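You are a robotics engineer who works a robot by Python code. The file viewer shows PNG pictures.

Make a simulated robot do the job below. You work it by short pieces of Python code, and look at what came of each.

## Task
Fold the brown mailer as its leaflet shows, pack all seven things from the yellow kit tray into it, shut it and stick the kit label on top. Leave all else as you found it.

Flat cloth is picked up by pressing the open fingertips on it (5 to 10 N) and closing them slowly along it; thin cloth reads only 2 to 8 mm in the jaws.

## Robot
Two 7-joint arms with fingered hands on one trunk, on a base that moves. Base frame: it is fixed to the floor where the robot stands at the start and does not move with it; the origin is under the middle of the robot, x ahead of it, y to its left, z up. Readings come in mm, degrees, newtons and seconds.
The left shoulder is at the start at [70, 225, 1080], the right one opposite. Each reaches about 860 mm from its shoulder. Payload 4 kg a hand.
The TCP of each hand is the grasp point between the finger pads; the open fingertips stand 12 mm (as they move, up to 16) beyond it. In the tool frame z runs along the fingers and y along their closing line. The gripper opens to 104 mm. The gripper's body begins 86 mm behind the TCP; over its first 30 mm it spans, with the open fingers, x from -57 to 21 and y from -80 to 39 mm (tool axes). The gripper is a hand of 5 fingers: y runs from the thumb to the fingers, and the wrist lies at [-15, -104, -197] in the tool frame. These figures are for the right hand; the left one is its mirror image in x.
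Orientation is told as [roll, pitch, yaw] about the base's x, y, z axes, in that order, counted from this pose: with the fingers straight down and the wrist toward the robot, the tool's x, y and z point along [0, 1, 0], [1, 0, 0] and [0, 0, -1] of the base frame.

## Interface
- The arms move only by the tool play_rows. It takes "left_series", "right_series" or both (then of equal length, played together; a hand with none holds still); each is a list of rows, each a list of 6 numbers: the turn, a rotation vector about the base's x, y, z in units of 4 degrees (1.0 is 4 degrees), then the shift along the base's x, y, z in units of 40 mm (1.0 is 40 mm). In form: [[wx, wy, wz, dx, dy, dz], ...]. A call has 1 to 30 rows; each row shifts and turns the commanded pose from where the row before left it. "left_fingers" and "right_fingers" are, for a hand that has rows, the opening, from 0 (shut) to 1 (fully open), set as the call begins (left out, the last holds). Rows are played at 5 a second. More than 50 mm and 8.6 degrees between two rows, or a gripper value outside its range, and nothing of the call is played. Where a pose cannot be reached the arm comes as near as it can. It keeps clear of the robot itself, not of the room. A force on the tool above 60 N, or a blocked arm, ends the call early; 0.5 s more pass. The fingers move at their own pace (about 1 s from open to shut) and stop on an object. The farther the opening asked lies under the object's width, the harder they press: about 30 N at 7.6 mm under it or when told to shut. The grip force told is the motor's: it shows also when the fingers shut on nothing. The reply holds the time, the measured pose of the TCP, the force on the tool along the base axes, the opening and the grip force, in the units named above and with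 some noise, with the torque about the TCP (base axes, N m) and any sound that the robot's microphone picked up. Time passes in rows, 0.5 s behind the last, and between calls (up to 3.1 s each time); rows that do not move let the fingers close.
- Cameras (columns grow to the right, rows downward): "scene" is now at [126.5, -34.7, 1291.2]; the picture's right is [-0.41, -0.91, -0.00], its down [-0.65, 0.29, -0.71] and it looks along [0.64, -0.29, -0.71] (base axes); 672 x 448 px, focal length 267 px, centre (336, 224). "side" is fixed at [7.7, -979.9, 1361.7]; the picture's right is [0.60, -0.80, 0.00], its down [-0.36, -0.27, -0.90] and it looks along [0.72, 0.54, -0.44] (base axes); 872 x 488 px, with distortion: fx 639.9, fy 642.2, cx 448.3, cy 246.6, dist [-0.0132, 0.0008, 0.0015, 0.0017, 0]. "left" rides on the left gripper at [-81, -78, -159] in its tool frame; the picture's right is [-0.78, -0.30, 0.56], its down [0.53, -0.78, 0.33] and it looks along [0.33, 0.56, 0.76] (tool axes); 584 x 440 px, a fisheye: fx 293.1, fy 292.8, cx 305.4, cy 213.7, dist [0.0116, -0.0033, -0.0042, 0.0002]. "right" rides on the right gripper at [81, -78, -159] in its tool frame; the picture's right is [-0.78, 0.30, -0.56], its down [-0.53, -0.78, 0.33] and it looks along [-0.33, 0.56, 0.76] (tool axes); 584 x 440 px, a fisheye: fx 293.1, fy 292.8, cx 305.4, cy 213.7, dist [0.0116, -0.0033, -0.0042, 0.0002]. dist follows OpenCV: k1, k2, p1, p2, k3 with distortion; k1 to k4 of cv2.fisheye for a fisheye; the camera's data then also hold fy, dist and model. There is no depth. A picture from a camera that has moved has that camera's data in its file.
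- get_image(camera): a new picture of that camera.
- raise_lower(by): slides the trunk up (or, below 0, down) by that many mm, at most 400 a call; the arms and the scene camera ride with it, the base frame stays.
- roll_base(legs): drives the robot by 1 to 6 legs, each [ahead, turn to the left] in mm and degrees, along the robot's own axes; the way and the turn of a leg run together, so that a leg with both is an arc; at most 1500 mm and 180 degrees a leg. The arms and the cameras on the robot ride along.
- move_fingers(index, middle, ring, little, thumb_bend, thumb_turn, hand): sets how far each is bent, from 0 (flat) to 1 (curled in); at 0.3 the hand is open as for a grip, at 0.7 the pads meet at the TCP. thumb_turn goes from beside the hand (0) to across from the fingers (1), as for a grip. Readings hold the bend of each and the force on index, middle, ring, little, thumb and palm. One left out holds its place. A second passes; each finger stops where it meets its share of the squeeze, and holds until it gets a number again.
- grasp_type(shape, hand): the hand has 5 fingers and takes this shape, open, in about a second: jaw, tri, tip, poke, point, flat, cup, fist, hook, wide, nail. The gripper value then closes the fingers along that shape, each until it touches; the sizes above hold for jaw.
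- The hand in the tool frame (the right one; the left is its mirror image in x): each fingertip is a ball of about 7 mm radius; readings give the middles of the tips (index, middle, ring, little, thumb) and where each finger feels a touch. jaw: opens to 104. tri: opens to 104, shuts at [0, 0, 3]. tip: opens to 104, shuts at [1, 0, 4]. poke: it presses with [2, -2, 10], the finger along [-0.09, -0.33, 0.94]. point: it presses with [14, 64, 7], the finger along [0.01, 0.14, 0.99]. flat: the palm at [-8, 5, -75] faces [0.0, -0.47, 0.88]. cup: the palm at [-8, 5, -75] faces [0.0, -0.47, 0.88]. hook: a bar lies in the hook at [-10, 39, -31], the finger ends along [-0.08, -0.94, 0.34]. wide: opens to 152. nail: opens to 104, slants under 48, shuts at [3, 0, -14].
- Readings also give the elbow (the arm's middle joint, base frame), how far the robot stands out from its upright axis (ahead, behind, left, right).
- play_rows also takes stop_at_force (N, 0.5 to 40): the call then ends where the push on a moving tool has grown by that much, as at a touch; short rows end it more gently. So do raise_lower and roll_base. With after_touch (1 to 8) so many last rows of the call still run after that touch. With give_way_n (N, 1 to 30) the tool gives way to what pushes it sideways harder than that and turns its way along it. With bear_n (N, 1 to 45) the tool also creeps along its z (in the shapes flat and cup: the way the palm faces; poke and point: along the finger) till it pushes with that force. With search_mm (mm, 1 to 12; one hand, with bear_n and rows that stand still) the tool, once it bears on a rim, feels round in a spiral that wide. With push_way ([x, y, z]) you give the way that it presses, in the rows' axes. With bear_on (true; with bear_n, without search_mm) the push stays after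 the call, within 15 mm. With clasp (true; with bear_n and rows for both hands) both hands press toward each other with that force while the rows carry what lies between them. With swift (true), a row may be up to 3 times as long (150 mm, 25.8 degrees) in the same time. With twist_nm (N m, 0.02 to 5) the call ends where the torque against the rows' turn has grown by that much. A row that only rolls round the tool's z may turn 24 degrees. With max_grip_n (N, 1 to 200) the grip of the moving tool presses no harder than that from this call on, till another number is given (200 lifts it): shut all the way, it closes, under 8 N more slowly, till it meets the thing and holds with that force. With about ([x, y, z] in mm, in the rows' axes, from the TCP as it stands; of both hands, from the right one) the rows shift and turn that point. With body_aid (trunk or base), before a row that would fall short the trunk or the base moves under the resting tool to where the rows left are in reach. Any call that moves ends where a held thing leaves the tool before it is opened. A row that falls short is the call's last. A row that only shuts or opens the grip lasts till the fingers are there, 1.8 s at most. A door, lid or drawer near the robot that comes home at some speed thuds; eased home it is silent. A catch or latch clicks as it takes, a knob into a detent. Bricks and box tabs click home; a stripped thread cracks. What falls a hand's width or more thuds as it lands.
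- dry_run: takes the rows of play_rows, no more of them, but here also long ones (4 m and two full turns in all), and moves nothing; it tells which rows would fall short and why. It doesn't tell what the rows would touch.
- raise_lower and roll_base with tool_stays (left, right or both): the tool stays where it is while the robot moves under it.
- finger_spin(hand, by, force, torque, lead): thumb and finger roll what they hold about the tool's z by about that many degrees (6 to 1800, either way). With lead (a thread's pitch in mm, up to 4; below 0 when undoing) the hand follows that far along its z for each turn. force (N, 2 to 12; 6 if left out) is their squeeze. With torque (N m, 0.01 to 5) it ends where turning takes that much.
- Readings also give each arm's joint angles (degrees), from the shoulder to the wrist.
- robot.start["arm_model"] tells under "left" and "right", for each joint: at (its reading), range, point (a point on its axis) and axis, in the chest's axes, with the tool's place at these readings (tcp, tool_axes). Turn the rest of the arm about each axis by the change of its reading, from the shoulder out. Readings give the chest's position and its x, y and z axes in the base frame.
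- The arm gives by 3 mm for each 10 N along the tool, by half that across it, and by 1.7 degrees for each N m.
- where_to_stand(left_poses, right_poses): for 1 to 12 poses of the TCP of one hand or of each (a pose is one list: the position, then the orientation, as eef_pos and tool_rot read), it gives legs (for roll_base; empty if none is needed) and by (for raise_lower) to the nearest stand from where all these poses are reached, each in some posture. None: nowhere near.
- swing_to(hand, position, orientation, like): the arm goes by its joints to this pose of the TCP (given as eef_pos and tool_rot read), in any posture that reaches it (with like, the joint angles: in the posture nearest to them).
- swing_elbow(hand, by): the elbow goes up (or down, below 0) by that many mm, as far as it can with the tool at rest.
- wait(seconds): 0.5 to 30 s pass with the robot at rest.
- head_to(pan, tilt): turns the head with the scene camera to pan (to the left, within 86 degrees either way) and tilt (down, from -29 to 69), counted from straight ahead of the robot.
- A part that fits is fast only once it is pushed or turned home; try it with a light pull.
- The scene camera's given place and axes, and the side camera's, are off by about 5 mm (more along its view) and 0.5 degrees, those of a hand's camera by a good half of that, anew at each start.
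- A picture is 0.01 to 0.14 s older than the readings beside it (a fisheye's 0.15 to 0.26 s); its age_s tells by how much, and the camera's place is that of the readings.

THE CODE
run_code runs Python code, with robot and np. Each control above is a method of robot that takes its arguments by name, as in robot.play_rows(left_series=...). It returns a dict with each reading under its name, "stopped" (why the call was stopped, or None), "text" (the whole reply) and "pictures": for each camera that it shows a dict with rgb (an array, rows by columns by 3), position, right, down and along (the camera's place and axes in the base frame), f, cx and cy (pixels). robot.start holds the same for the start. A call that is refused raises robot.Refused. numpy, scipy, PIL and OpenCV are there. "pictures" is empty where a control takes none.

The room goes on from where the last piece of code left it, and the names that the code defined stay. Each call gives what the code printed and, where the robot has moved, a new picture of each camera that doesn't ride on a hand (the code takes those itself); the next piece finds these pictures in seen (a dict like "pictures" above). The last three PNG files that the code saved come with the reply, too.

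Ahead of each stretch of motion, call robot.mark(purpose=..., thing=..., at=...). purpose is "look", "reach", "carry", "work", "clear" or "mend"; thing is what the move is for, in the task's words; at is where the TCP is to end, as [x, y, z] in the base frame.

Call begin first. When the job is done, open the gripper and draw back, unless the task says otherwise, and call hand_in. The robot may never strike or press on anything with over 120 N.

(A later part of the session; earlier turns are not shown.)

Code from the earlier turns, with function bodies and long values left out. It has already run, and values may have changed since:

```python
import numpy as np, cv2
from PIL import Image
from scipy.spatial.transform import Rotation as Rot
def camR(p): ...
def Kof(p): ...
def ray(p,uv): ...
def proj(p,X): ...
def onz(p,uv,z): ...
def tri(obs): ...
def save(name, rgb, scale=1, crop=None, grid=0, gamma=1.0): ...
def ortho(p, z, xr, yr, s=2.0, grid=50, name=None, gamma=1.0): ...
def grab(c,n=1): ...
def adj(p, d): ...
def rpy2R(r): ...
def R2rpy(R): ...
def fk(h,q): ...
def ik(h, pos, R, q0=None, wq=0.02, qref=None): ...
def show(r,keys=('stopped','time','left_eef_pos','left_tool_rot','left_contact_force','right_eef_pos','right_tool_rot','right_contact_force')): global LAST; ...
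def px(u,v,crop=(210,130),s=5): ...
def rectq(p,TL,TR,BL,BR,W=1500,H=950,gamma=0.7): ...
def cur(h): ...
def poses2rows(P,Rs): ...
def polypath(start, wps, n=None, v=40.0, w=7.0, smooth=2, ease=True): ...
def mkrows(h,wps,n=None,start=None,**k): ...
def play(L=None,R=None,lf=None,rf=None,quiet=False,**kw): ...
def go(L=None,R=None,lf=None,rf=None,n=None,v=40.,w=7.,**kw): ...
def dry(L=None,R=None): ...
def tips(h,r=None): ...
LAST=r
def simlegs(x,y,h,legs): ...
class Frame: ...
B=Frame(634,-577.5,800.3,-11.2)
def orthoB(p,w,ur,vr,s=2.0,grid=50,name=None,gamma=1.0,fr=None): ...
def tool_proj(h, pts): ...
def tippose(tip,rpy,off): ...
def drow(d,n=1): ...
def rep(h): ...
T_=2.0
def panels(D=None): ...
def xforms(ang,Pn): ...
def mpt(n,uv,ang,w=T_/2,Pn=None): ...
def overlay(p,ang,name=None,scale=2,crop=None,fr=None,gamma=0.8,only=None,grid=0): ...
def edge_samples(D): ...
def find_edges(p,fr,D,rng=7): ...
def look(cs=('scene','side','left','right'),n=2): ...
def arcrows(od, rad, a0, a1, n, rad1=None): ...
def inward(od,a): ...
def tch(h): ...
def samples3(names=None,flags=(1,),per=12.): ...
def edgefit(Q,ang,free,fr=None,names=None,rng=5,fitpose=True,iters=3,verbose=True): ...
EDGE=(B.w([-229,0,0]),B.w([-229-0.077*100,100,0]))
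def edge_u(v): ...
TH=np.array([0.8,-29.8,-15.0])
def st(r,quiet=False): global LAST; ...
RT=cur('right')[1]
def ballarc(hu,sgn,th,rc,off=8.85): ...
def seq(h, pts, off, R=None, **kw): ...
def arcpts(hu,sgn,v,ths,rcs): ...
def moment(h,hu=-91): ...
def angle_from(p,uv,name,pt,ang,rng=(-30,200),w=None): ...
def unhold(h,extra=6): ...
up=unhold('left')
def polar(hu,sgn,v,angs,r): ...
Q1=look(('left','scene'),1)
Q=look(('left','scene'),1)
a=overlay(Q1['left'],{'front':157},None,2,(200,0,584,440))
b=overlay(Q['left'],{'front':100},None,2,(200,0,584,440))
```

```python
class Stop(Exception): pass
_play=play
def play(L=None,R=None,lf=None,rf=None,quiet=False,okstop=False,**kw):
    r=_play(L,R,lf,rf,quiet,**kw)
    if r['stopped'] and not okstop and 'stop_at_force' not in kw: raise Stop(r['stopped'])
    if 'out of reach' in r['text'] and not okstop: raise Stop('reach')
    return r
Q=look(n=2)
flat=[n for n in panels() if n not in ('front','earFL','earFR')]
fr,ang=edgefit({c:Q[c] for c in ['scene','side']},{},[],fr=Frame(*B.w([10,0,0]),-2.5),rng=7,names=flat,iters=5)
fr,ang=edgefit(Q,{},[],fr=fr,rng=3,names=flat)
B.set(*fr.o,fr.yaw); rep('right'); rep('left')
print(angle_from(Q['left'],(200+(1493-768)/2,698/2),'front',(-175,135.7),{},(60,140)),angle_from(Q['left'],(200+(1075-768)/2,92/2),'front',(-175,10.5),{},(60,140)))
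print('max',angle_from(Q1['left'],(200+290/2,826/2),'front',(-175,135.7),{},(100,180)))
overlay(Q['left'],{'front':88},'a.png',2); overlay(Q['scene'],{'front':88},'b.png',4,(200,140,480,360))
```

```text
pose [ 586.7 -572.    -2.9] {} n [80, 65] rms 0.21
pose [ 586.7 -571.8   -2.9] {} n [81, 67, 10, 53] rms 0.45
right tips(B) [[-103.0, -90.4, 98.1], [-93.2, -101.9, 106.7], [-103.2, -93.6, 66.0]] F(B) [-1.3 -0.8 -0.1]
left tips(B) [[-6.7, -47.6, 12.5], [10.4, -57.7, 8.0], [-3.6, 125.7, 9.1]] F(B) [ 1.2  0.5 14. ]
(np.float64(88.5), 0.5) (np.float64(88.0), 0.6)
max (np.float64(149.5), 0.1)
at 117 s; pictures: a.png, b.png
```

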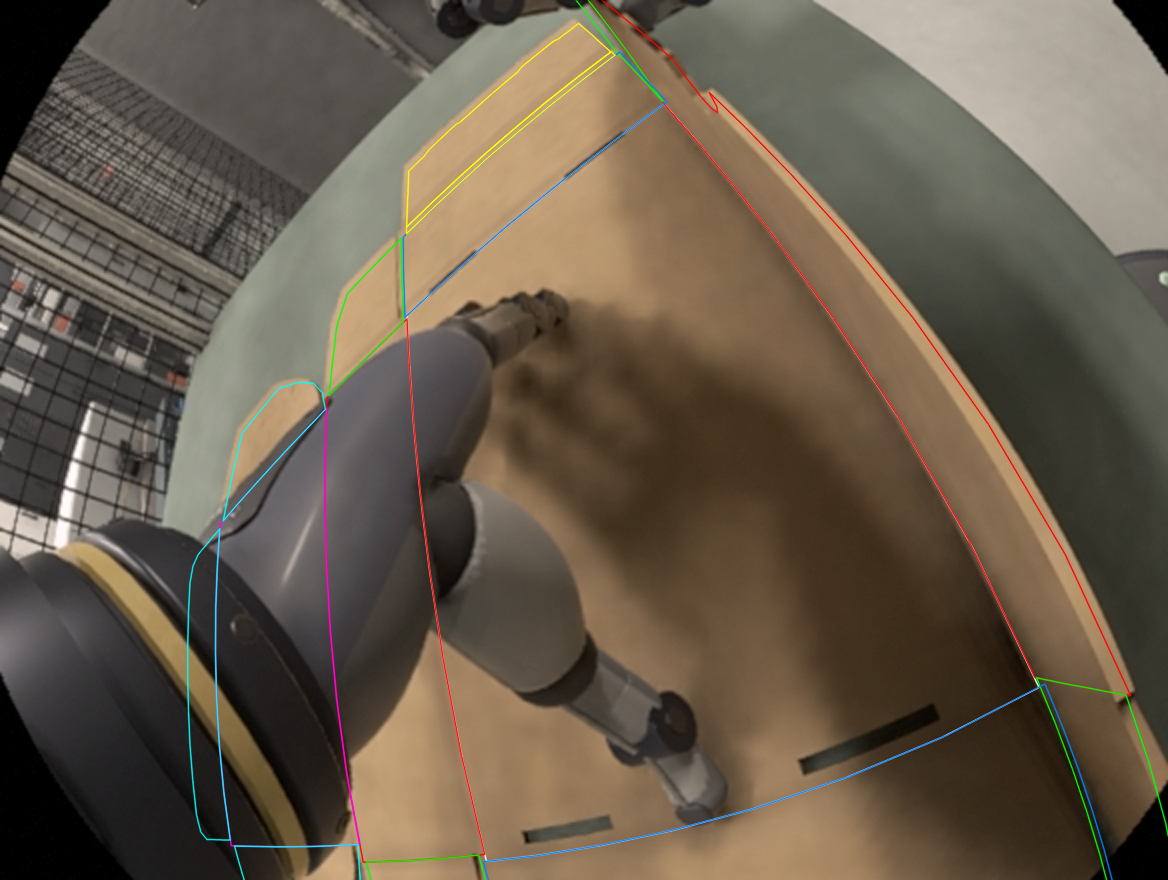

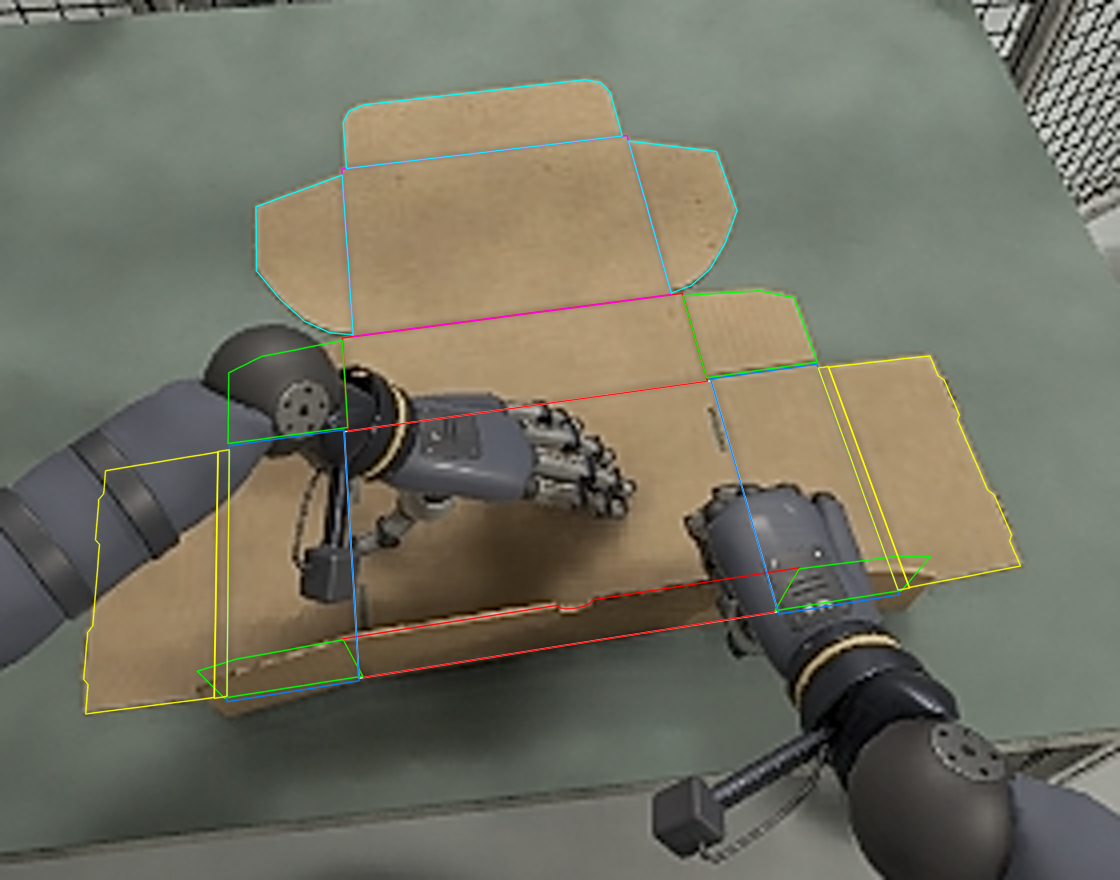

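```python
def leave(h,rows_wps,**kw):
    # lift off a hold (the call may end when the touch is lost), then go on
    k='L' if h=='left' else 'R'
    play(**{k:drow([0,0,unhold(h,8)/2],2)},okstop=True,quiet=True)
    return go(**{k:rows_wps},**kw)
RT=cur('right')[1]
robot.mark(purpose='work',thing="mailer's front wall (overbend the crease)",at=(B.w([-32,-94,34])-RT@TH).round().tolist())
play(R=seq('right',polar(-91,-1,-94,[90,102,113,121],69),TH),quiet=True); moment('right')
leave('left',[B.pose([25,55,60],[0,0,-85]),B.pose([110,170,120],[0,-8,-78])])
play(R=seq('right',polar(-91,-1,-94,[130,139,146,151,153,153],69),TH),quiet=True); moment('right')
Q1=look(n=1)
fr,ang=edgefit({c:Q1[c] for c in ['scene','side']},{},[],rng=5,names=flat); B.set(*fr.o,fr.yaw); moment('right')
overlay(Q1['left'],{'front':160},'a.png',2); overlay(Q1['right'],{'front':160},'b.png',2)
```

```text
ball angle 120.9 r 69.1 M 0.164 F [-2.  -0.3  1.3]
   >> stopped in row 2 (left hand): the held thing left the tool; the commanded pose is now the measured one
t 120.8
   L [111.1, 169.0, 121.5] [0.0, -7.9, -78.1] F [0.0, -0.2, -0.3] open 159.0 ff [0.0, 0.1, 0.0, 0.0, 0.0, 0.0]
   R [-21.8, -90.9, 60.2] [0.0, -26.7, 7.1] F [-1.4, 0.2, 1.5] open 17.7 ff [1.3, 0.0, 0.0, 0.1, 0.8, 0.0]
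   >> stopped in row 2 (right hand): the held thing left the tool; the commanded pose is now the measured one
Traceback (most recent call last):
  File "code41", line 11, in <module>
    play(R=seq('right',polar(-91,-1,-94,[130,139,146,151,153,153],69),TH),quiet=True); moment('right')
    ~~~~^^^^^^^^^^^^^^^^^^^^^^^^^^^^^^^^^^^^^^^^^^^^^^^^^^^^^^^^^^^^^^^^^^^^^^^^^^^^^
  File "code40", line 6, in play
    if r['stopped'] and not okstop and 'stop_at_force' not in kw: raise Stop(r['stopped'])
                                                                  ^^^^^^^^^^^^^^^^^^^^^^^^
Stop: stopped in row 2 (right hand): the held thing left the tool; the commanded pose is now the measured one
at 122 s; pictures: scene, side
```

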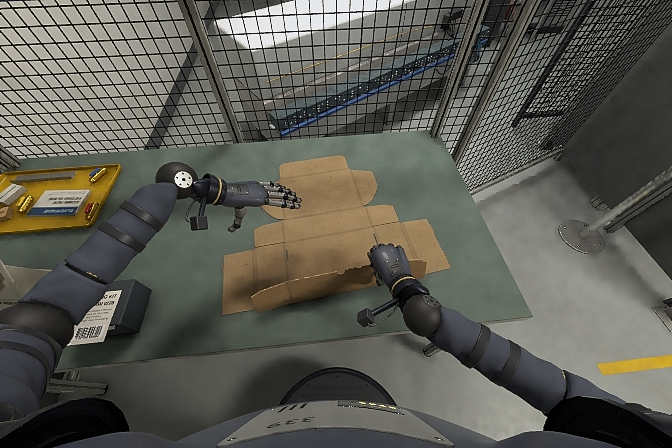

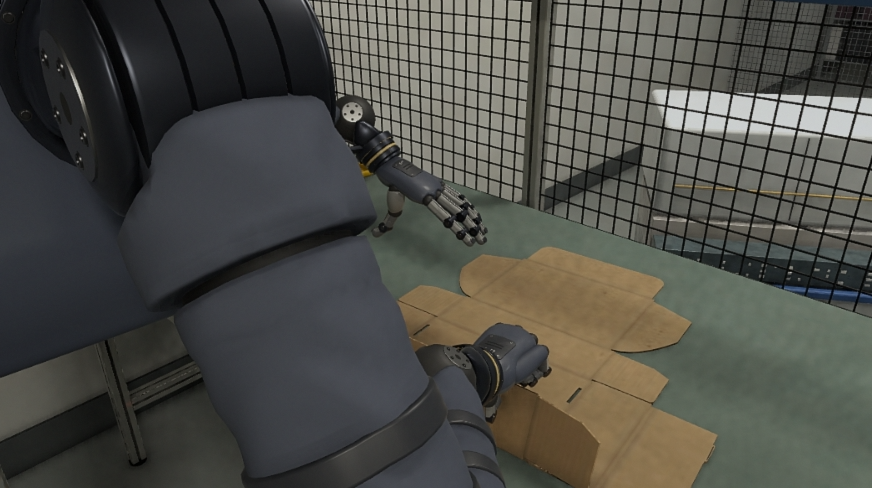

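```python
Q=look(n=2)
fr,ang=edgefit({c:Q[c] for c in ['scene','side']},{},[],fr=Frame(*B.w([20,0,0]),2),rng=7,names=flat,iters=5)
fr,ang=edgefit(Q,{},[],fr=fr,rng=3,names=flat)
B.set(*fr.o,fr.yaw); st(LAST); rep('right'); moment('right')
overlay(Q['left'],{'front':100},'a.png',2); overlay(Q['right'],{'front':100},'b.png',2)
```

```text
pose [ 6.108e+02 -5.717e+02  1.000e-01] {} n [88, 73] rms 0.21
pose [ 6.107e+02 -5.720e+02  1.000e-01] {} n [90, 75, 47, 66] rms 0.35
t 121.6
   L [95.9, 163.7, 121.5] [0.1, -7.8, -81.1] F [0.1, -0.5, -0.7] open 159.0 ff [0.1, 0.0, 0.0, 0.1, 0.1, 0.0]
   R [-50.1, -89.1, 60.2] [0.0, -26.8, 4.0] F [-0.8, -0.6, 2.2] open 18.4 ff [1.3, 0.0, 0.0, 0.0, 0.8, 0.1]
   >> stopped in row 2 (right hand): the held thing left the tool; the commanded pose is now the measured one
right tips(B) [[-83.3, -85.1, 92.7], [-74.0, -99.8, 100.6], [-83.6, -90.6, 60.4]] F(B) [-0.8 -0.6  2.2]
ball angle 97.1 r 59.8 M 0.064 F [-0.8 -0.6  2.2]
at 122 s; pictures: a.png, b.png
```

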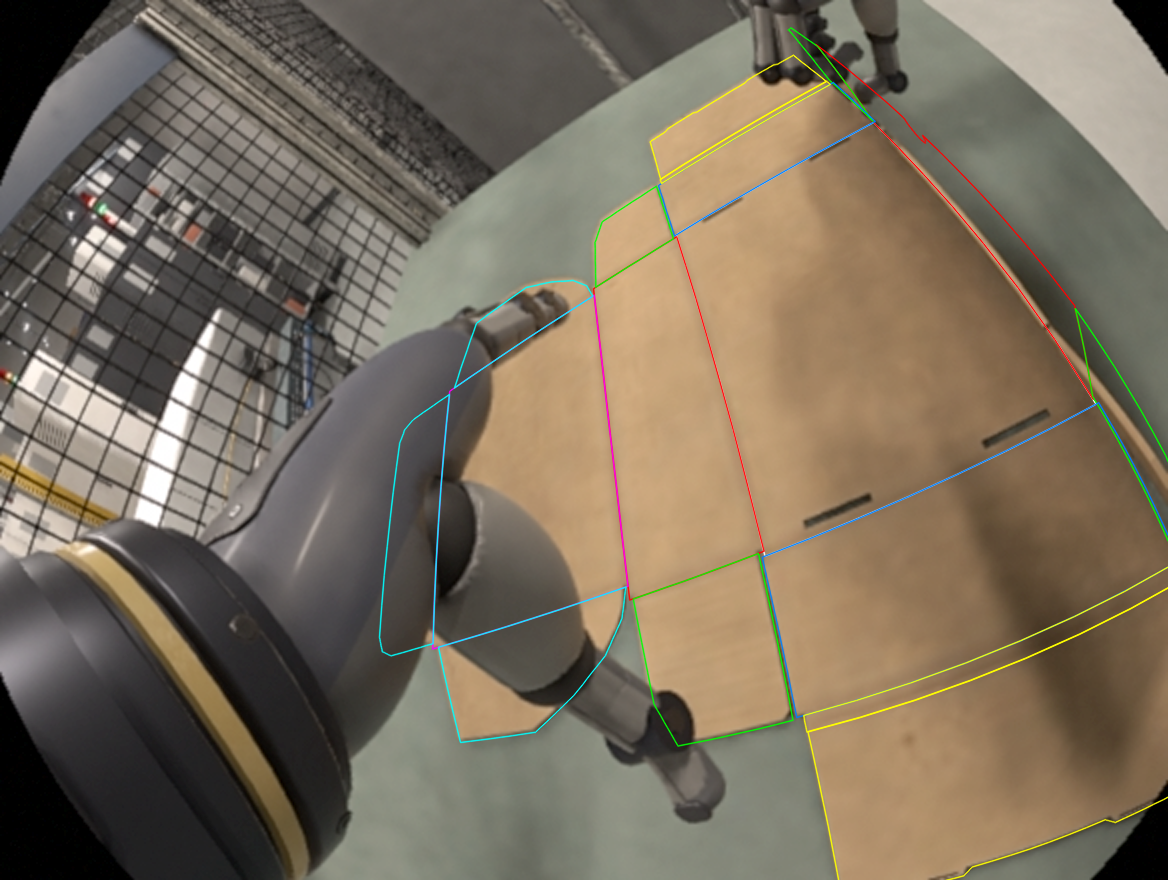

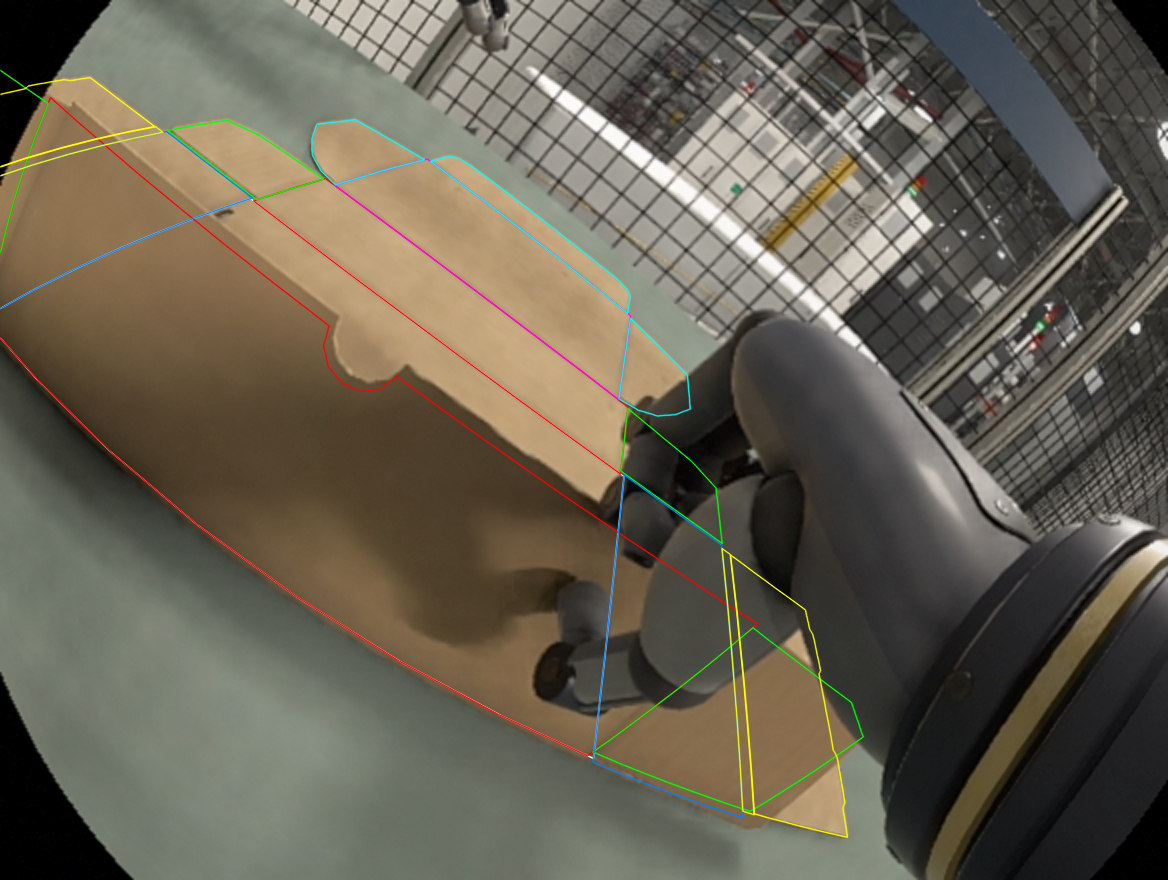

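```python
coll = r'''
from matplotlib.path import Path as _MP
'''
coll = r'''
MCP=np.array([[5,24,-77],[-12,26,-79],[-29,24,-78],[-45,19,-82.]]); FL=np.array([[46,26,18],[49,27,18.5],[46,26,18],[38,21,16.]])
def finger_joints(i,tip):
    m=MCP[i]; L=FL[i]; d=tip-m; D=np.hypot(d[1],d[2]); bs=np.linspace(0,1.9,96)
    ex=L[0]+L[1]*np.cos(bs)+L[2]*np.cos(1.7*bs); ey=L[1]*np.sin(bs)+L[2]*np.sin(1.7*bs)
    k=np.argmin(np.abs(np.hypot(ex,ey)-D)); b=bs[k]; a=np.arctan2(d[2],d[1])-np.arctan2(ey[k],ex[k])
    p1=m+[d[0]*.5,L[0]*np.cos(a),L[0]*np.sin(a)]; p2=p1+[d[0]*.3,L[1]*np.cos(a+b),L[1]*np.sin(a+b)]
    return [m,p1,p2,tip]
def hand_spheres(h,ft):
    ft=np.array(ft,float).copy()
    if h=='left': ft[:,0]*=-1
    S=[]
    def cap(a,b,r,nm,r2=None):
        a=np.array(a,float); b=np.array(b,float); n=max(2,int(np.linalg.norm(b-a)/(r*0.7))+1)
        for t in np.linspace(0,1,n): S.append((*(a+(b-a)*t),r+((r2 or r)-r)*t,nm))
    for i,nm in enumerate(['index','middle','ring','little']):
        j=finger_joints(i,ft[i]); cap(j[0],j[1],9.5,nm,9); cap(j[1],j[2],8.5,nm); cap(j[2],j[3],7.3,nm)
        cap(j[0]+[0,-2,-4],[-15+(MCP[i][0]+20)*.6,-50,-135],13,'palm',20)
    c=np.array([2,-52,-108.]); t=ft[4]; L1,L2=88.,23.; d=t-c; D=min(np.linalg.norm(d),L1+L2-0.1); e=d/np.linalg.norm(d)
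    o=np.array([0,-1,0.])-e*(-e[1]); o/=np.linalg.norm(o); x=(D*D+L1*L1-L2*L2)/(2*D); ip=c+e*x+o*np.sqrt(max(L1*L1-x*x,0))
    mc=c+(ip-c)*0.58
    cap(c,mc,16,'thenar',11.5); cap(mc,ip,9.5,'thumb'); cap(ip,t,8,'thumb')
    cap([-15,-62,-141],[-15,-104,-197],34,'wrist',39)
    cap([85,-85,-168],[88,-90,-175],24,'camera'); cap([80,-90,-172],[10,-85,-172],8,'camera')
    A=np.array([s[:4] for s in S]); N=np.array([s[4] for s in S])
    if h=='left': A[:,0]*=-1
    return A,N
def poly_dist(P2,poly):
    poly=np.array(poly,float); a=poly; b=np.roll(poly,-1,0); ab=b-a
    t=np.clip(((P2[:,None]-a)*ab).sum(2)/(ab*ab).sum(1),0,1); d=np.linalg.norm(P2[:,None]-(a+t[...,None]*ab),axis=2).min(1)
    x,y=P2[:,0:1],P2[:,1:2]
    cr=((a[:,1]>y)!=(b[:,1]>y))&(x<(ab[:,0])*(y-a[:,1])/np.where(ab[:,1]==0,1e-9,ab[:,1])+a[:,0])
    return np.where(cr.sum(1)%2==1,0,d)
def clear(h,pose,ft,ang,fr=None,lim=6,M0=None,txt=True):
    fr=fr or B; A,N=hand_spheres(h,ft); X=fr.l(pose[0]+A[:,:3]@pose[1].T); Pn=panels(); Tm=xforms(ang,Pn); out={}
    for n,(par,hp,od,poly,fl) in Pn.items():
        M=Tm[n] if M0 is None else M0@Tm[n]; Y=(X-M[:3,3])@M[:3,:3]
        d=np.hypot(poly_dist(Y[:,:2],poly),Y[:,2]-T_/2)-A[:,3]-1.4
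        for part in set(N[d<lim]): out[(part,n)]=round(float(d[N==part].min()),1)
    d=X[:,2]-A[:,3]; ont=X[:,0]+A[:,3]>np.array([edge_u(v) for v in X[:,1]])
    for part in set(N[(d<lim)&ont]): out[(part,'table')]=round(float(d[(N==part)&ont].min()),1)
    return ', '.join(f'{a}-{b}:{v}' for (a,b),v in sorted(out.items(),key=lambda x:x[1])) if txt else out
def drawhand(p,h,name=None,scale=2,pose=None,ft=None,im=None):
    pose=pose or cur(h); A,N=hand_spheres(h,ft if ft is not None else LAST[h+'_fingertips']); X=pose[0]+A[:,:3]@pose[1].T
    im=save(None,p['rgb'],scale,gamma=.7) if im is None else im; uv=(proj(p,X)+.5)*scale; dd=np.linalg.norm(X-p['position'],axis=1)
    for q,r_,d in zip(uv,A[:,3],dd):
        if np.abs(q).max()<5000: cv2.circle(im,(int(q[0]),int(q[1])),int(r_/d*p['f']*scale),(0,255,0),1)
    if name: Image.fromarray(im).save(name)
    return im
'''
exec(coll); open('coll.py','w').write(coll)
im=drawhand(Q['side'],'left',scale=3); im=drawhand(Q['side'],'right',scale=3,im=im); Image.fromarray(im[200:1400,800:1900]).save('a.png')
im=drawhand(Q['scene'],'left',scale=4); im=drawhand(Q['scene'],'right',scale=4,im=im); Image.fromarray(im[550:1450,550:1900]).save('b.png')
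# target place of the blank
e=(EDGE[1]-EDGE[0]); e/=np.linalg.norm(e); nrm=np.array([e[1],-e[0],0]); TY=np.degrees(np.arctan2(nrm[1],nrm[0])); print(TY)
c=EDGE[0]+e*((-580-EDGE[0][1])/e[1])+nrm*73
B2=Frame(c[0],c[1],800,TY); print(B2.o, B2.l([150.5,-480.8,800]))
```

```text
-6.1969132288232815
[ 478.23131593 -587.88004313  800.        ] [-337.37515058   71.0771331     0.        ]
at 122 s; pictures: a.png, b.png
```

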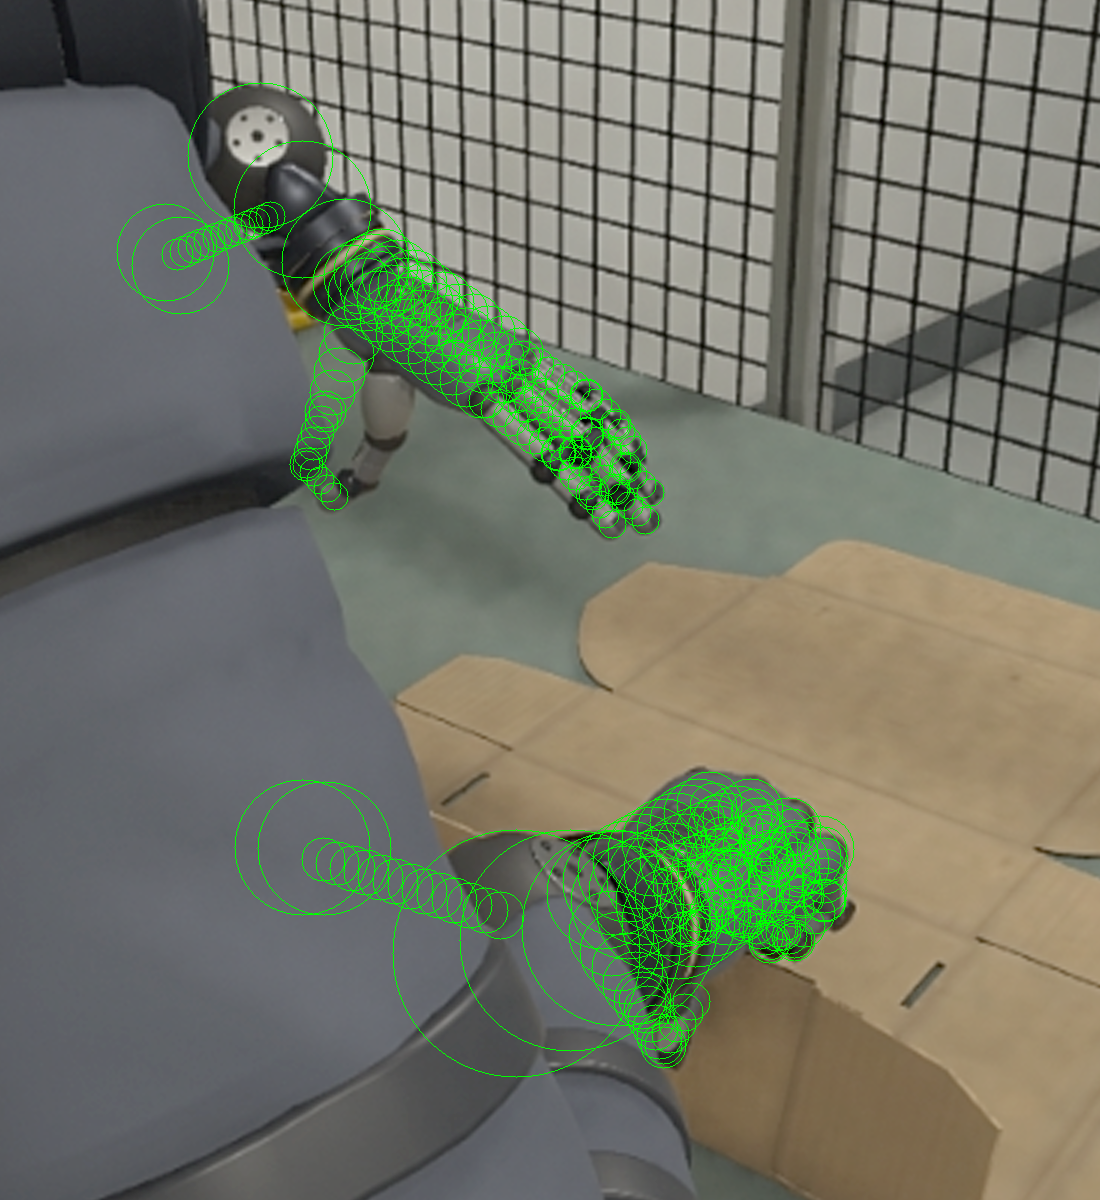

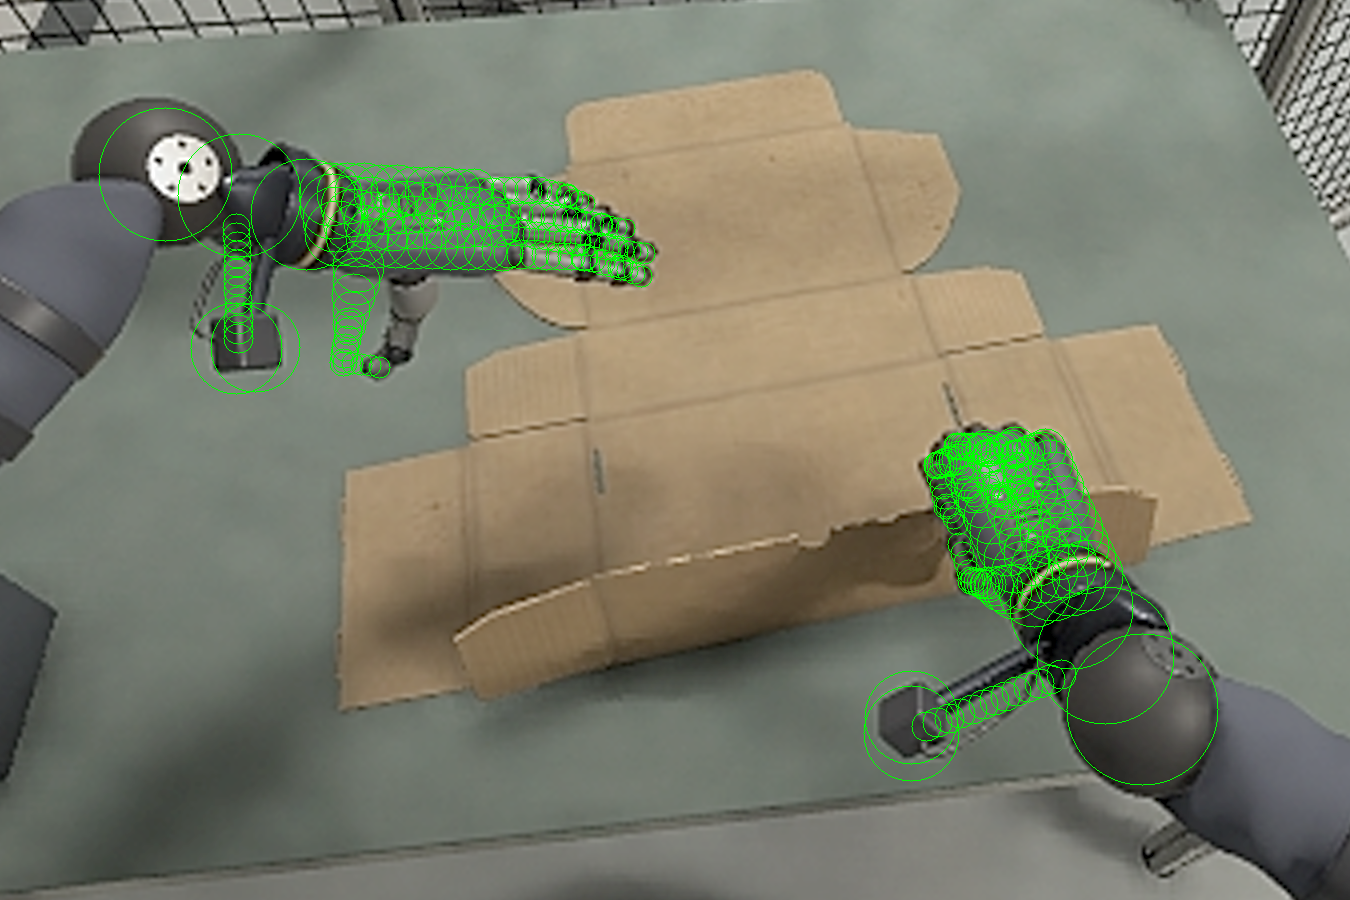

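```python
coll=coll.replace("c=np.array([2,-52,-108.]); t=ft[4]; L1,L2=88.,23.","c=np.array([2,-36,-98.]); t=ft[4]; L1,L2=80.,23.")
exec(coll)
robot.mark(purpose='reach',thing="mailer's front wall (as a handle)",at=B.w([-102,-65,58]).round().tolist())
play(R=drow([-10,0,8]),okstop=True,quiet=True)
go(R=[(B.w([-82,-86,92]),cur('right')[1]),B.pose([-108,-65,112],[0,-8,0])],v=30,w=6,okstop=True)
st(robot.grasp_type(shape='jaw',hand='right'),True)
st(robot.grasp_type(shape='flat',hand='left')); print(LAST['left_fingertips'],LAST['left_bend'])
FT_FLAT_L=np.array(LAST['left_fingertips'])
Q=look(n=2)
fr,ang=edgefit(Q,{},[],rng=4,names=flat); B.set(*fr.o,fr.yaw)
overlay(Q['right'],{'front':79},'a.png',2); overlay(Q['left'],{'front':79},'b.png',2)
```

```text
>> stopped in row 1 (right hand): the held thing left the tool; the commanded pose is now the measured one
t 123.6
   L [97.6, 164.0, 120.9] [-0.0, -7.8, -81.1] F [0.3, -0.5, -0.4] open 159.0 ff [0.0, 0.0, 0.0, 0.0, 0.1, 0.0]
   R [-63.2, -87.7, 71.6] [0.1, -26.7, 4.2] F [-0.4, -0.4, -0.1] open 17.1 ff [0.0, 0.0, 0.0, 0.0, 0.5, 0.0]
   >> stopped in row 3 (right hand): the held thing left the tool; the commanded pose is now the measured one
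t 125.5
   L [96.0, 163.0, 120.5] [-0.0, -7.8, -81.1] F [1.0, 0.3, 0.1] open 95.9 ff [0.0, 0.0, 0.0, 0.0, 0.0, 0.1]
   R [-64.8, -87.5, 72.5] [0.1, -26.8, 4.1] F [-0.1, 0.0, 0.1] open 101.4 ff [0.1, 0.0, 0.0, 0.0, 0.1, 0.0]
[[-12.6, 96.3, -25.0], [10.6, 105.6, -19.1], [32.9, 97.3, -24.3], [53.9, 75.7, -35.7], [-52.3, 49.8, -47.5]] [0.01, 0.0, 0.0, 0.0, 0.33, 0.11]
pose [ 630.  -570.6    2.1] {} n [88, 75, 52, 66] rms 0.49
at 126 s; pictures: scene, side, a.png, b.png
```

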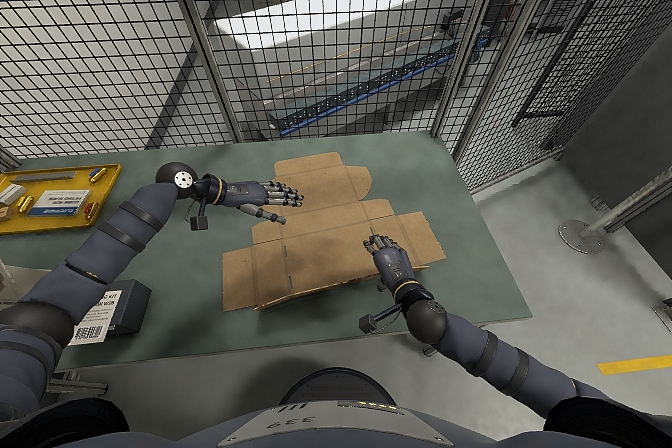

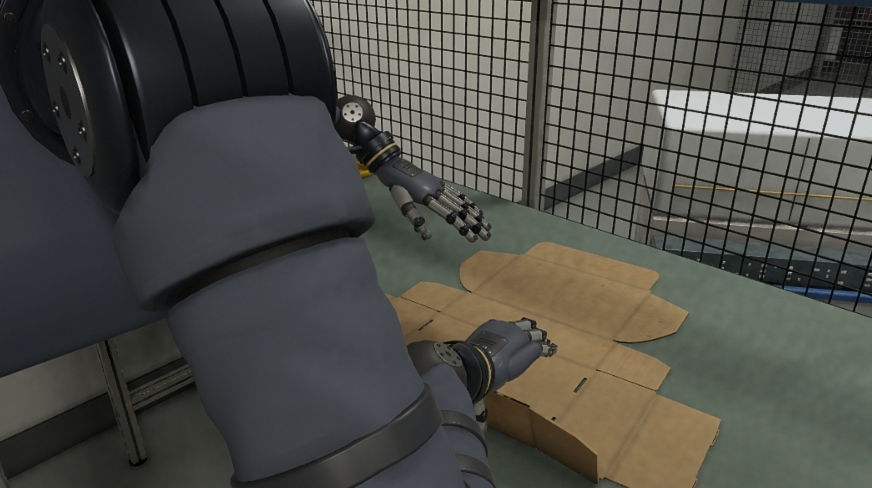

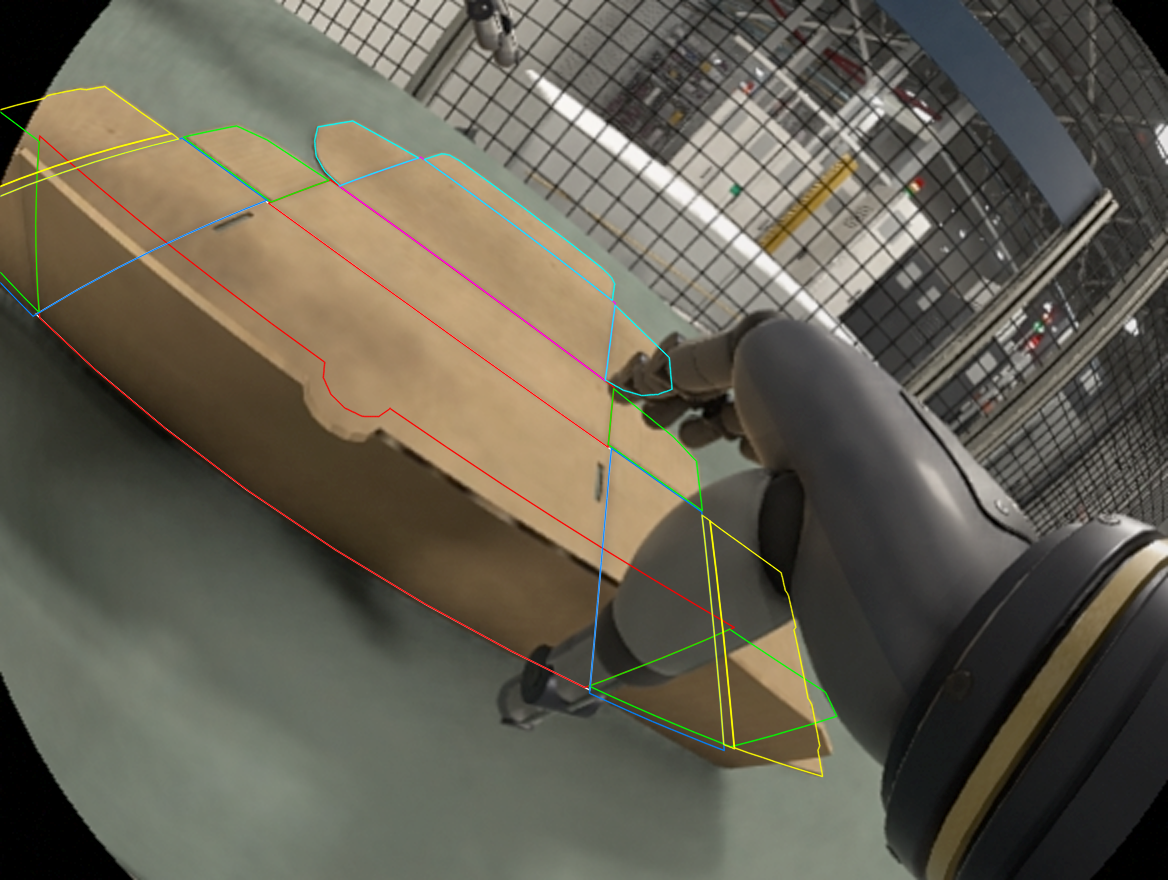

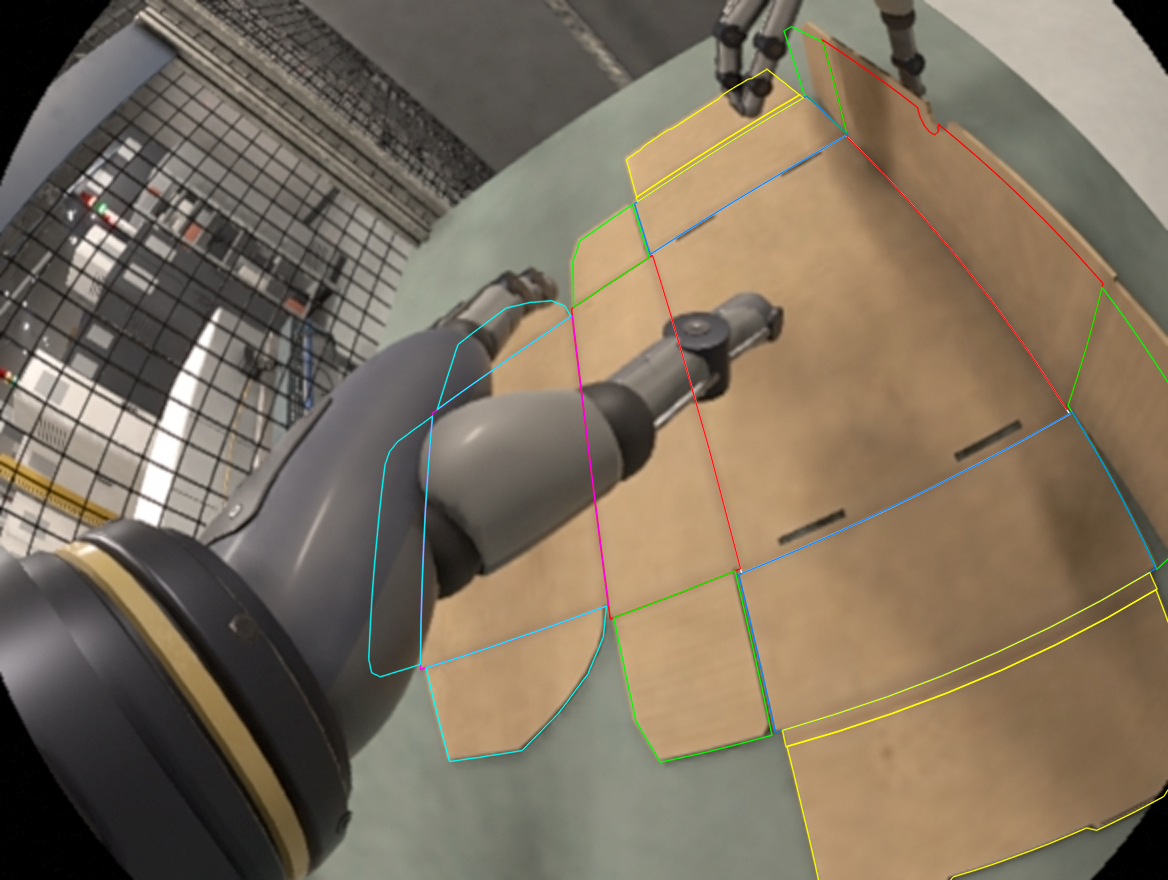

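```python
import re
def follow(L=None,R=None,lf=None,rf=None,quiet=False,**kw):
    # L,R: lists of absolute poses, one per row; resumes after a lost-touch stop
    n=max(len(L or []),len(R or []))
    if L: L=list(L)+[L[-1]]*(n-len(L))
    if R: R=list(R)+[R[-1]]*(n-len(R))
    i=0; start={h:cur(h) for h in ('left','right')}
    for h in start:
        F=np.array(LAST[h+'_contact_force'])
        if np.linalg.norm(F)>2.5: start[h]=(start[h][0]-F*0.35,start[h][1])
    while i<n:
        a=dict(kw); j=min(n,i+30)
        for h,Ps,f in (('left',L,lf),('right',R,rf)):
            if Ps:
                q=[start[h]]+Ps[i:j]; rows=poses2rows(np.array([p for p,_ in q]),[r_ for _,r_ in q])
                a[h+'_series']=rows
                if f is not None: a[h+'_fingers']=float(f)
        # split a too long first row
        k=int(np.ceil(max(max(np.linalg.norm(a[s][0][3:])/1.2,np.linalg.norm(a[s][0][:3])/2.1) for s in a if s.endswith('_series'))))
        ex=0
        if k>1:
            ex=k-1; j=min(j,i+30-ex)
            for s in a:
                if s.endswith('_series'): a[s]=[[x/k for x in a[s][0]]]*k+a[s][1:j-i]
        r=robot.play_rows(**a); st(r,True)
        if r['stopped'] and 'held thing left' in r['stopped']:
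            i+=max(0,int(re.search(r'row (\d+)',r['stopped']).group(1))-1-ex); start={h:cur(h) for h in start}; continue
        if r['stopped']:
            if 'stop_at_force' in kw: break
            st(r); raise Stop(r['stopped'])
        if 'out of reach' in r['text']: st(r); raise Stop('reach')
        for h,Ps in (('left',L),('right',R)):
            if Ps: start[h]=Ps[j-1]
        i=j
    if not quiet: st(r)
    return r
def route(h,wps,n=None,start=None,**k):
    PP,RR=polypath(start or cur(h),wps,n,**k); return list(zip(PP,RR))[1:]
def go(L=None,R=None,lf=None,rf=None,n=None,v=40.,w=7.,**kw):
    pl=route('left',L,n,v=v,w=w) if L else None; pr=route('right',R,n,v=v,w=w) if R else None
    if pl and pr and len(pl)!=len(pr):
        m=max(len(pl),len(pr)); pl=route('left',L,m,v=v,w=w); pr=route('right',R,m,v=v,w=w)
    return follow(pl,pr,lf,rf,**kw)
def dryp(L=None,R=None):
    a={}
    n=max(len(L or []),len(R or []))
    for h,Ps in (('left',L),('right',R)):
        if Ps:
            Ps=list(Ps)+[Ps[-1]]*(n-len(Ps))
            if n>30: Ps=[Ps[int(round(i))] for i in np.linspace(0,n-1,30)]
            q=[cur(h)]+Ps; a[h+'_series']=poses2rows(np.array([p for p,_ in q]),[r_ for _,r_ in q])
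    return '\n'.join(l for l in robot.dry_run(**a)['text'].split('\n') if 'fingertips' not in l)
print(angle_from(Q['left'],(1115/2,274/2),'front',(-175,135.7),{},(40,140)),angle_from(Q['right'],(306/2,380/2),'front',(-175,10.5),{},(40,140)),angle_from(Q['right'],(380/2,431/2),'front',(-175,-10.5),{},(40,140)))
print(clear('right',cur('right'),LAST['right_fingertips'],{'front':70},lim=15))
```

```text
(np.float64(73.5), 1.4) (np.float64(73.5), 0.3) (np.float64(73.5), 3.2)
at 126 s; pictures: none, as the robot has not moved
```

```python
def Ry(a): return Rot.from_euler('y',a,degrees=True).as_matrix()
def tiltM(alpha,pu=432.):
    M=np.eye(4); M[:3,:3]=Ry(alpha); p=np.array([pu,0,0]); M[:3,3]=p-M[:3,:3]@p; return M
PG=np.array([-108.,-65,60]); RG=rpy2R([0,-11,0])
def carry_pose(s,alpha,dp=0):
    f=Frame(*(B.o+(B2.o-B.o)*s),B.yaw+(B2.yaw-B.yaw)*s); M=tiltM(alpha)
    return f.w(M[:3,:3]@PG+M[:3,3]), f.R@Ry(dp)@M[:3,:3]@RG
def tipposeF(f,tip,rpy,off):
    R=f.rot(rpy); return (f.w(tip)-R@np.array(off,float),R)
IX=FT_FLAT_L[0]; RPL=[0,-19,-72]
pre=tipposeF(B2,[205,250,18],RPL,IX); ins=tipposeF(B2,[238,150,14],RPL,IX)
print('tips',B2.l(ins[0]+FT_FLAT_L@ins[1].T).round(0).tolist())
for al in (12,15,17): print(al,clear('left',ins,FT_FLAT_L,{'front':75},fr=B2,M0=tiltM(al),lim=12))
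Rp=route('right',[carry_pose(0,0)])+[carry_pose(s,a) for s,a in zip(np.linspace(0,1,8)[1:],np.linspace(0,16,8)[1:])]+[carry_pose(1,a,dp) for a,dp in zip([12,8,4,0],[2,4,6,8])]
Lp=route('left',[tipposeF(B2,[205,260,100],RPL,IX),pre,ins],n=len(Rp))
print(dryp(Lp,Rp))
# left arc
def lid_pose(th,r=147,v=150,off=9.5):
    t=np.radians(th); return tipposeF(B2,[91.5+r*np.cos(t)+off*np.sin(t),v,1.5+r*np.sin(t)-off*np.cos(t)],RPL,IX)
for th in (12,30,50,70,90,120,140,152): print(th,clear('left',lid_pose(th),FT_FLAT_L,{'front':73,'back':th},fr=B2,lim=8))
print(dryp([pre,ins]+[lid_pose(t) for t in range(20,156,9)]))
```

```text
tips [[238.0, 150.0, 14.0], [263.0, 147.0, 11.0], [282.0, 163.0, 14.0], [294.0, 192.0, 17.0], [184.0, 187.0, 20.0]]
12 little-wingL:-5.5, ring-wingL:-1.2, middle-wingL:0.6, index-wingL:1.1, middle-table:4.1, camera-inL:6.0, ring-table:6.4, index-table:6.7, little-table:10.1
15 camera-inL:-0.1, little-wingL:1.7, middle-table:4.1, ring-table:6.4, index-table:6.7, ring-wingL:7.5, little-table:10.1, middle-wingL:10.2, index-wingL:11.7
17 camera-inL:2.3, middle-table:4.1, ring-table:6.4, little-wingL:6.5, index-table:6.7, little-table:10.1
right hand would fall short: row 9, 10, 11 (row 9: joint 4 at its end (1 is at the shoulder); short by 25.0 mm and 2.0 degrees; another posture of the arm reaches the last pose; with body_aid the robot looks for a place from which the rows are in reach)
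12 index-wingL:-9.4, middle-wingL:-9.0, ring-wingL:-7.4, little-wingL:-3.2
30 middle-wingL:-9.9, index-wingL:-9.5, ring-wingL:2.0
50 index-wingL:-9.0, middle-wingL:-4.7
70 index-wingL:-9.0, middle-wingL:0.8
90 index-wingL:-9.7, middle-wingL:7.0
120 index-wingL:-0.4
140 index-wingL:1.3, thumb-wingL:7.4
152 thumb-wingL:-1.9, index-wingL:1.3
every row is in reach
at 126 s; pictures: scene, side
```

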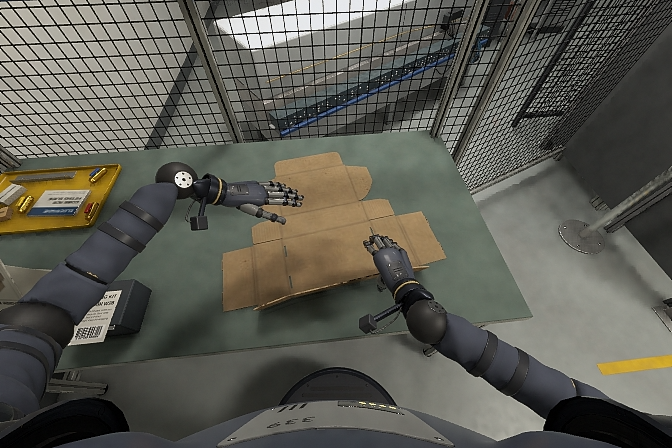

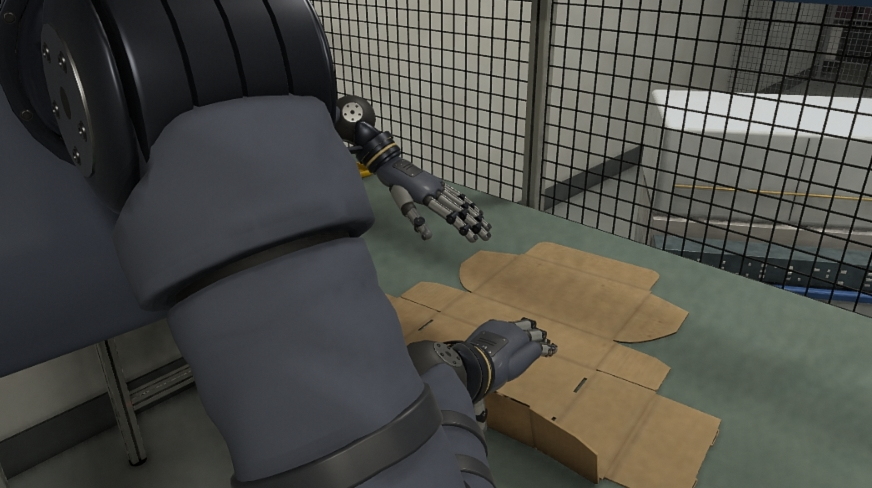

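```python
PG=np.array([-108.,-38,59])
robot.mark(purpose='reach',thing="mailer's front wall (as a handle)",at=B.w(PG).round().tolist())
st(robot.roll_base(legs=[[-35,-6.5]],tool_stays='right')); print(LAST['robot x, y, heading'])
RPL=[0,-22,-82]
pre=tipposeF(B2,[216,245,18],RPL,IX); ins=tipposeF(B2,[228,152,15],RPL,IX)
print('tips',B2.l(ins[0]+FT_FLAT_L@ins[1].T).round(0).tolist())
for al in (11,12.5): print(al,clear('left',ins,FT_FLAT_L,{'front':75},fr=B2,M0=tiltM(al),lim=12))
Rp=route('right',[carry_pose(0,0)])+[carry_pose(s,a,dp) for s,a,dp in zip(np.linspace(0,1,8)[1:],np.linspace(0,12.5,8)[1:],np.linspace(0,9,8)[1:])]+[carry_pose(1,a,dp) for a,dp in zip([9,6,3,0],[8,7,6,5])]
Lp=route('left',[tipposeF(B2,[210,280,90],RPL,IX),pre,ins],n=len(Rp))
print(dryp(Lp,Rp))
for th in (12,30,50,70,90,120,140,152): print(th,clear('left',lid_pose(th,r=140,v=152),FT_FLAT_L,{'front':73,'back':th},fr=B2,lim=8))
print(dryp([pre,ins]+[lid_pose(t,r=140,v=152) for t in range(20,156,9)]))
```

```text
t 127.6
   L [48.8, 104.9, 121.0] [0.0, -7.8, -89.9] F [0.5, 0.6, 0.4] open 95.9 ff [0.1, 0.0, 0.0, 0.0, 0.0, 0.0]
   R [-88.5, -85.1, 72.0] [-0.2, -26.5, 2.1] F [0.5, -0.0, 0.8] open 101.4 ff [0.0, 0.0, 0.0, 0.0, 0.0, 0.1]
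[112.9, -468.5, -18.7]
tips [[228.0, 152.0, 15.0], [252.0, 145.0, 13.0], [273.0, 157.0, 15.0], [291.0, 184.0, 17.0], [182.0, 198.0, 18.0]]
11 little-wingL:-8.3, ring-wingL:-2.9, middle-wingL:-0.7, index-wingL:1.4, middle-table:5.7, ring-table:7.4, index-table:7.7, little-table:9.9, thumb-table:10.4
12.5 little-wingL:-5.7, ring-wingL:1.5, middle-wingL:4.0, middle-table:5.7, index-wingL:6.0, ring-table:7.4, index-table:7.7, little-table:9.9, thumb-table:10.4
left hand would fall short: row 11 (row 11: the arm is stretched; short by 5.0 mm and 0.0 degrees; another posture of the arm reaches the last pose; with body_aid the robot looks for a place from which the rows are in reach)
12 middle-wingL:-10.4, index-wingL:-9.1, ring-wingL:-4.1, little-wingL:-3.0
30 index-wingL:-9.6, middle-wingL:-3.7, ring-wingL:6.8
50 index-wingL:-9.5, middle-wingL:3.1
70 index-wingL:-8.3
90 index-wingL:-3.0
120 index-wingL:1.2
140 index-wingL:1.3, thumb-wingL:6.4
152 thumb-wingL:-1.6, index-wingL:1.3
left hand would fall short: row 1 (row 1: the arm is stretched; short by 10.0 mm and 1.0 degrees; another posture of the arm reaches the last pose; with body_aid the robot looks for a place from which the rows are in reach)
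at 128 s; pictures: scene, side
```

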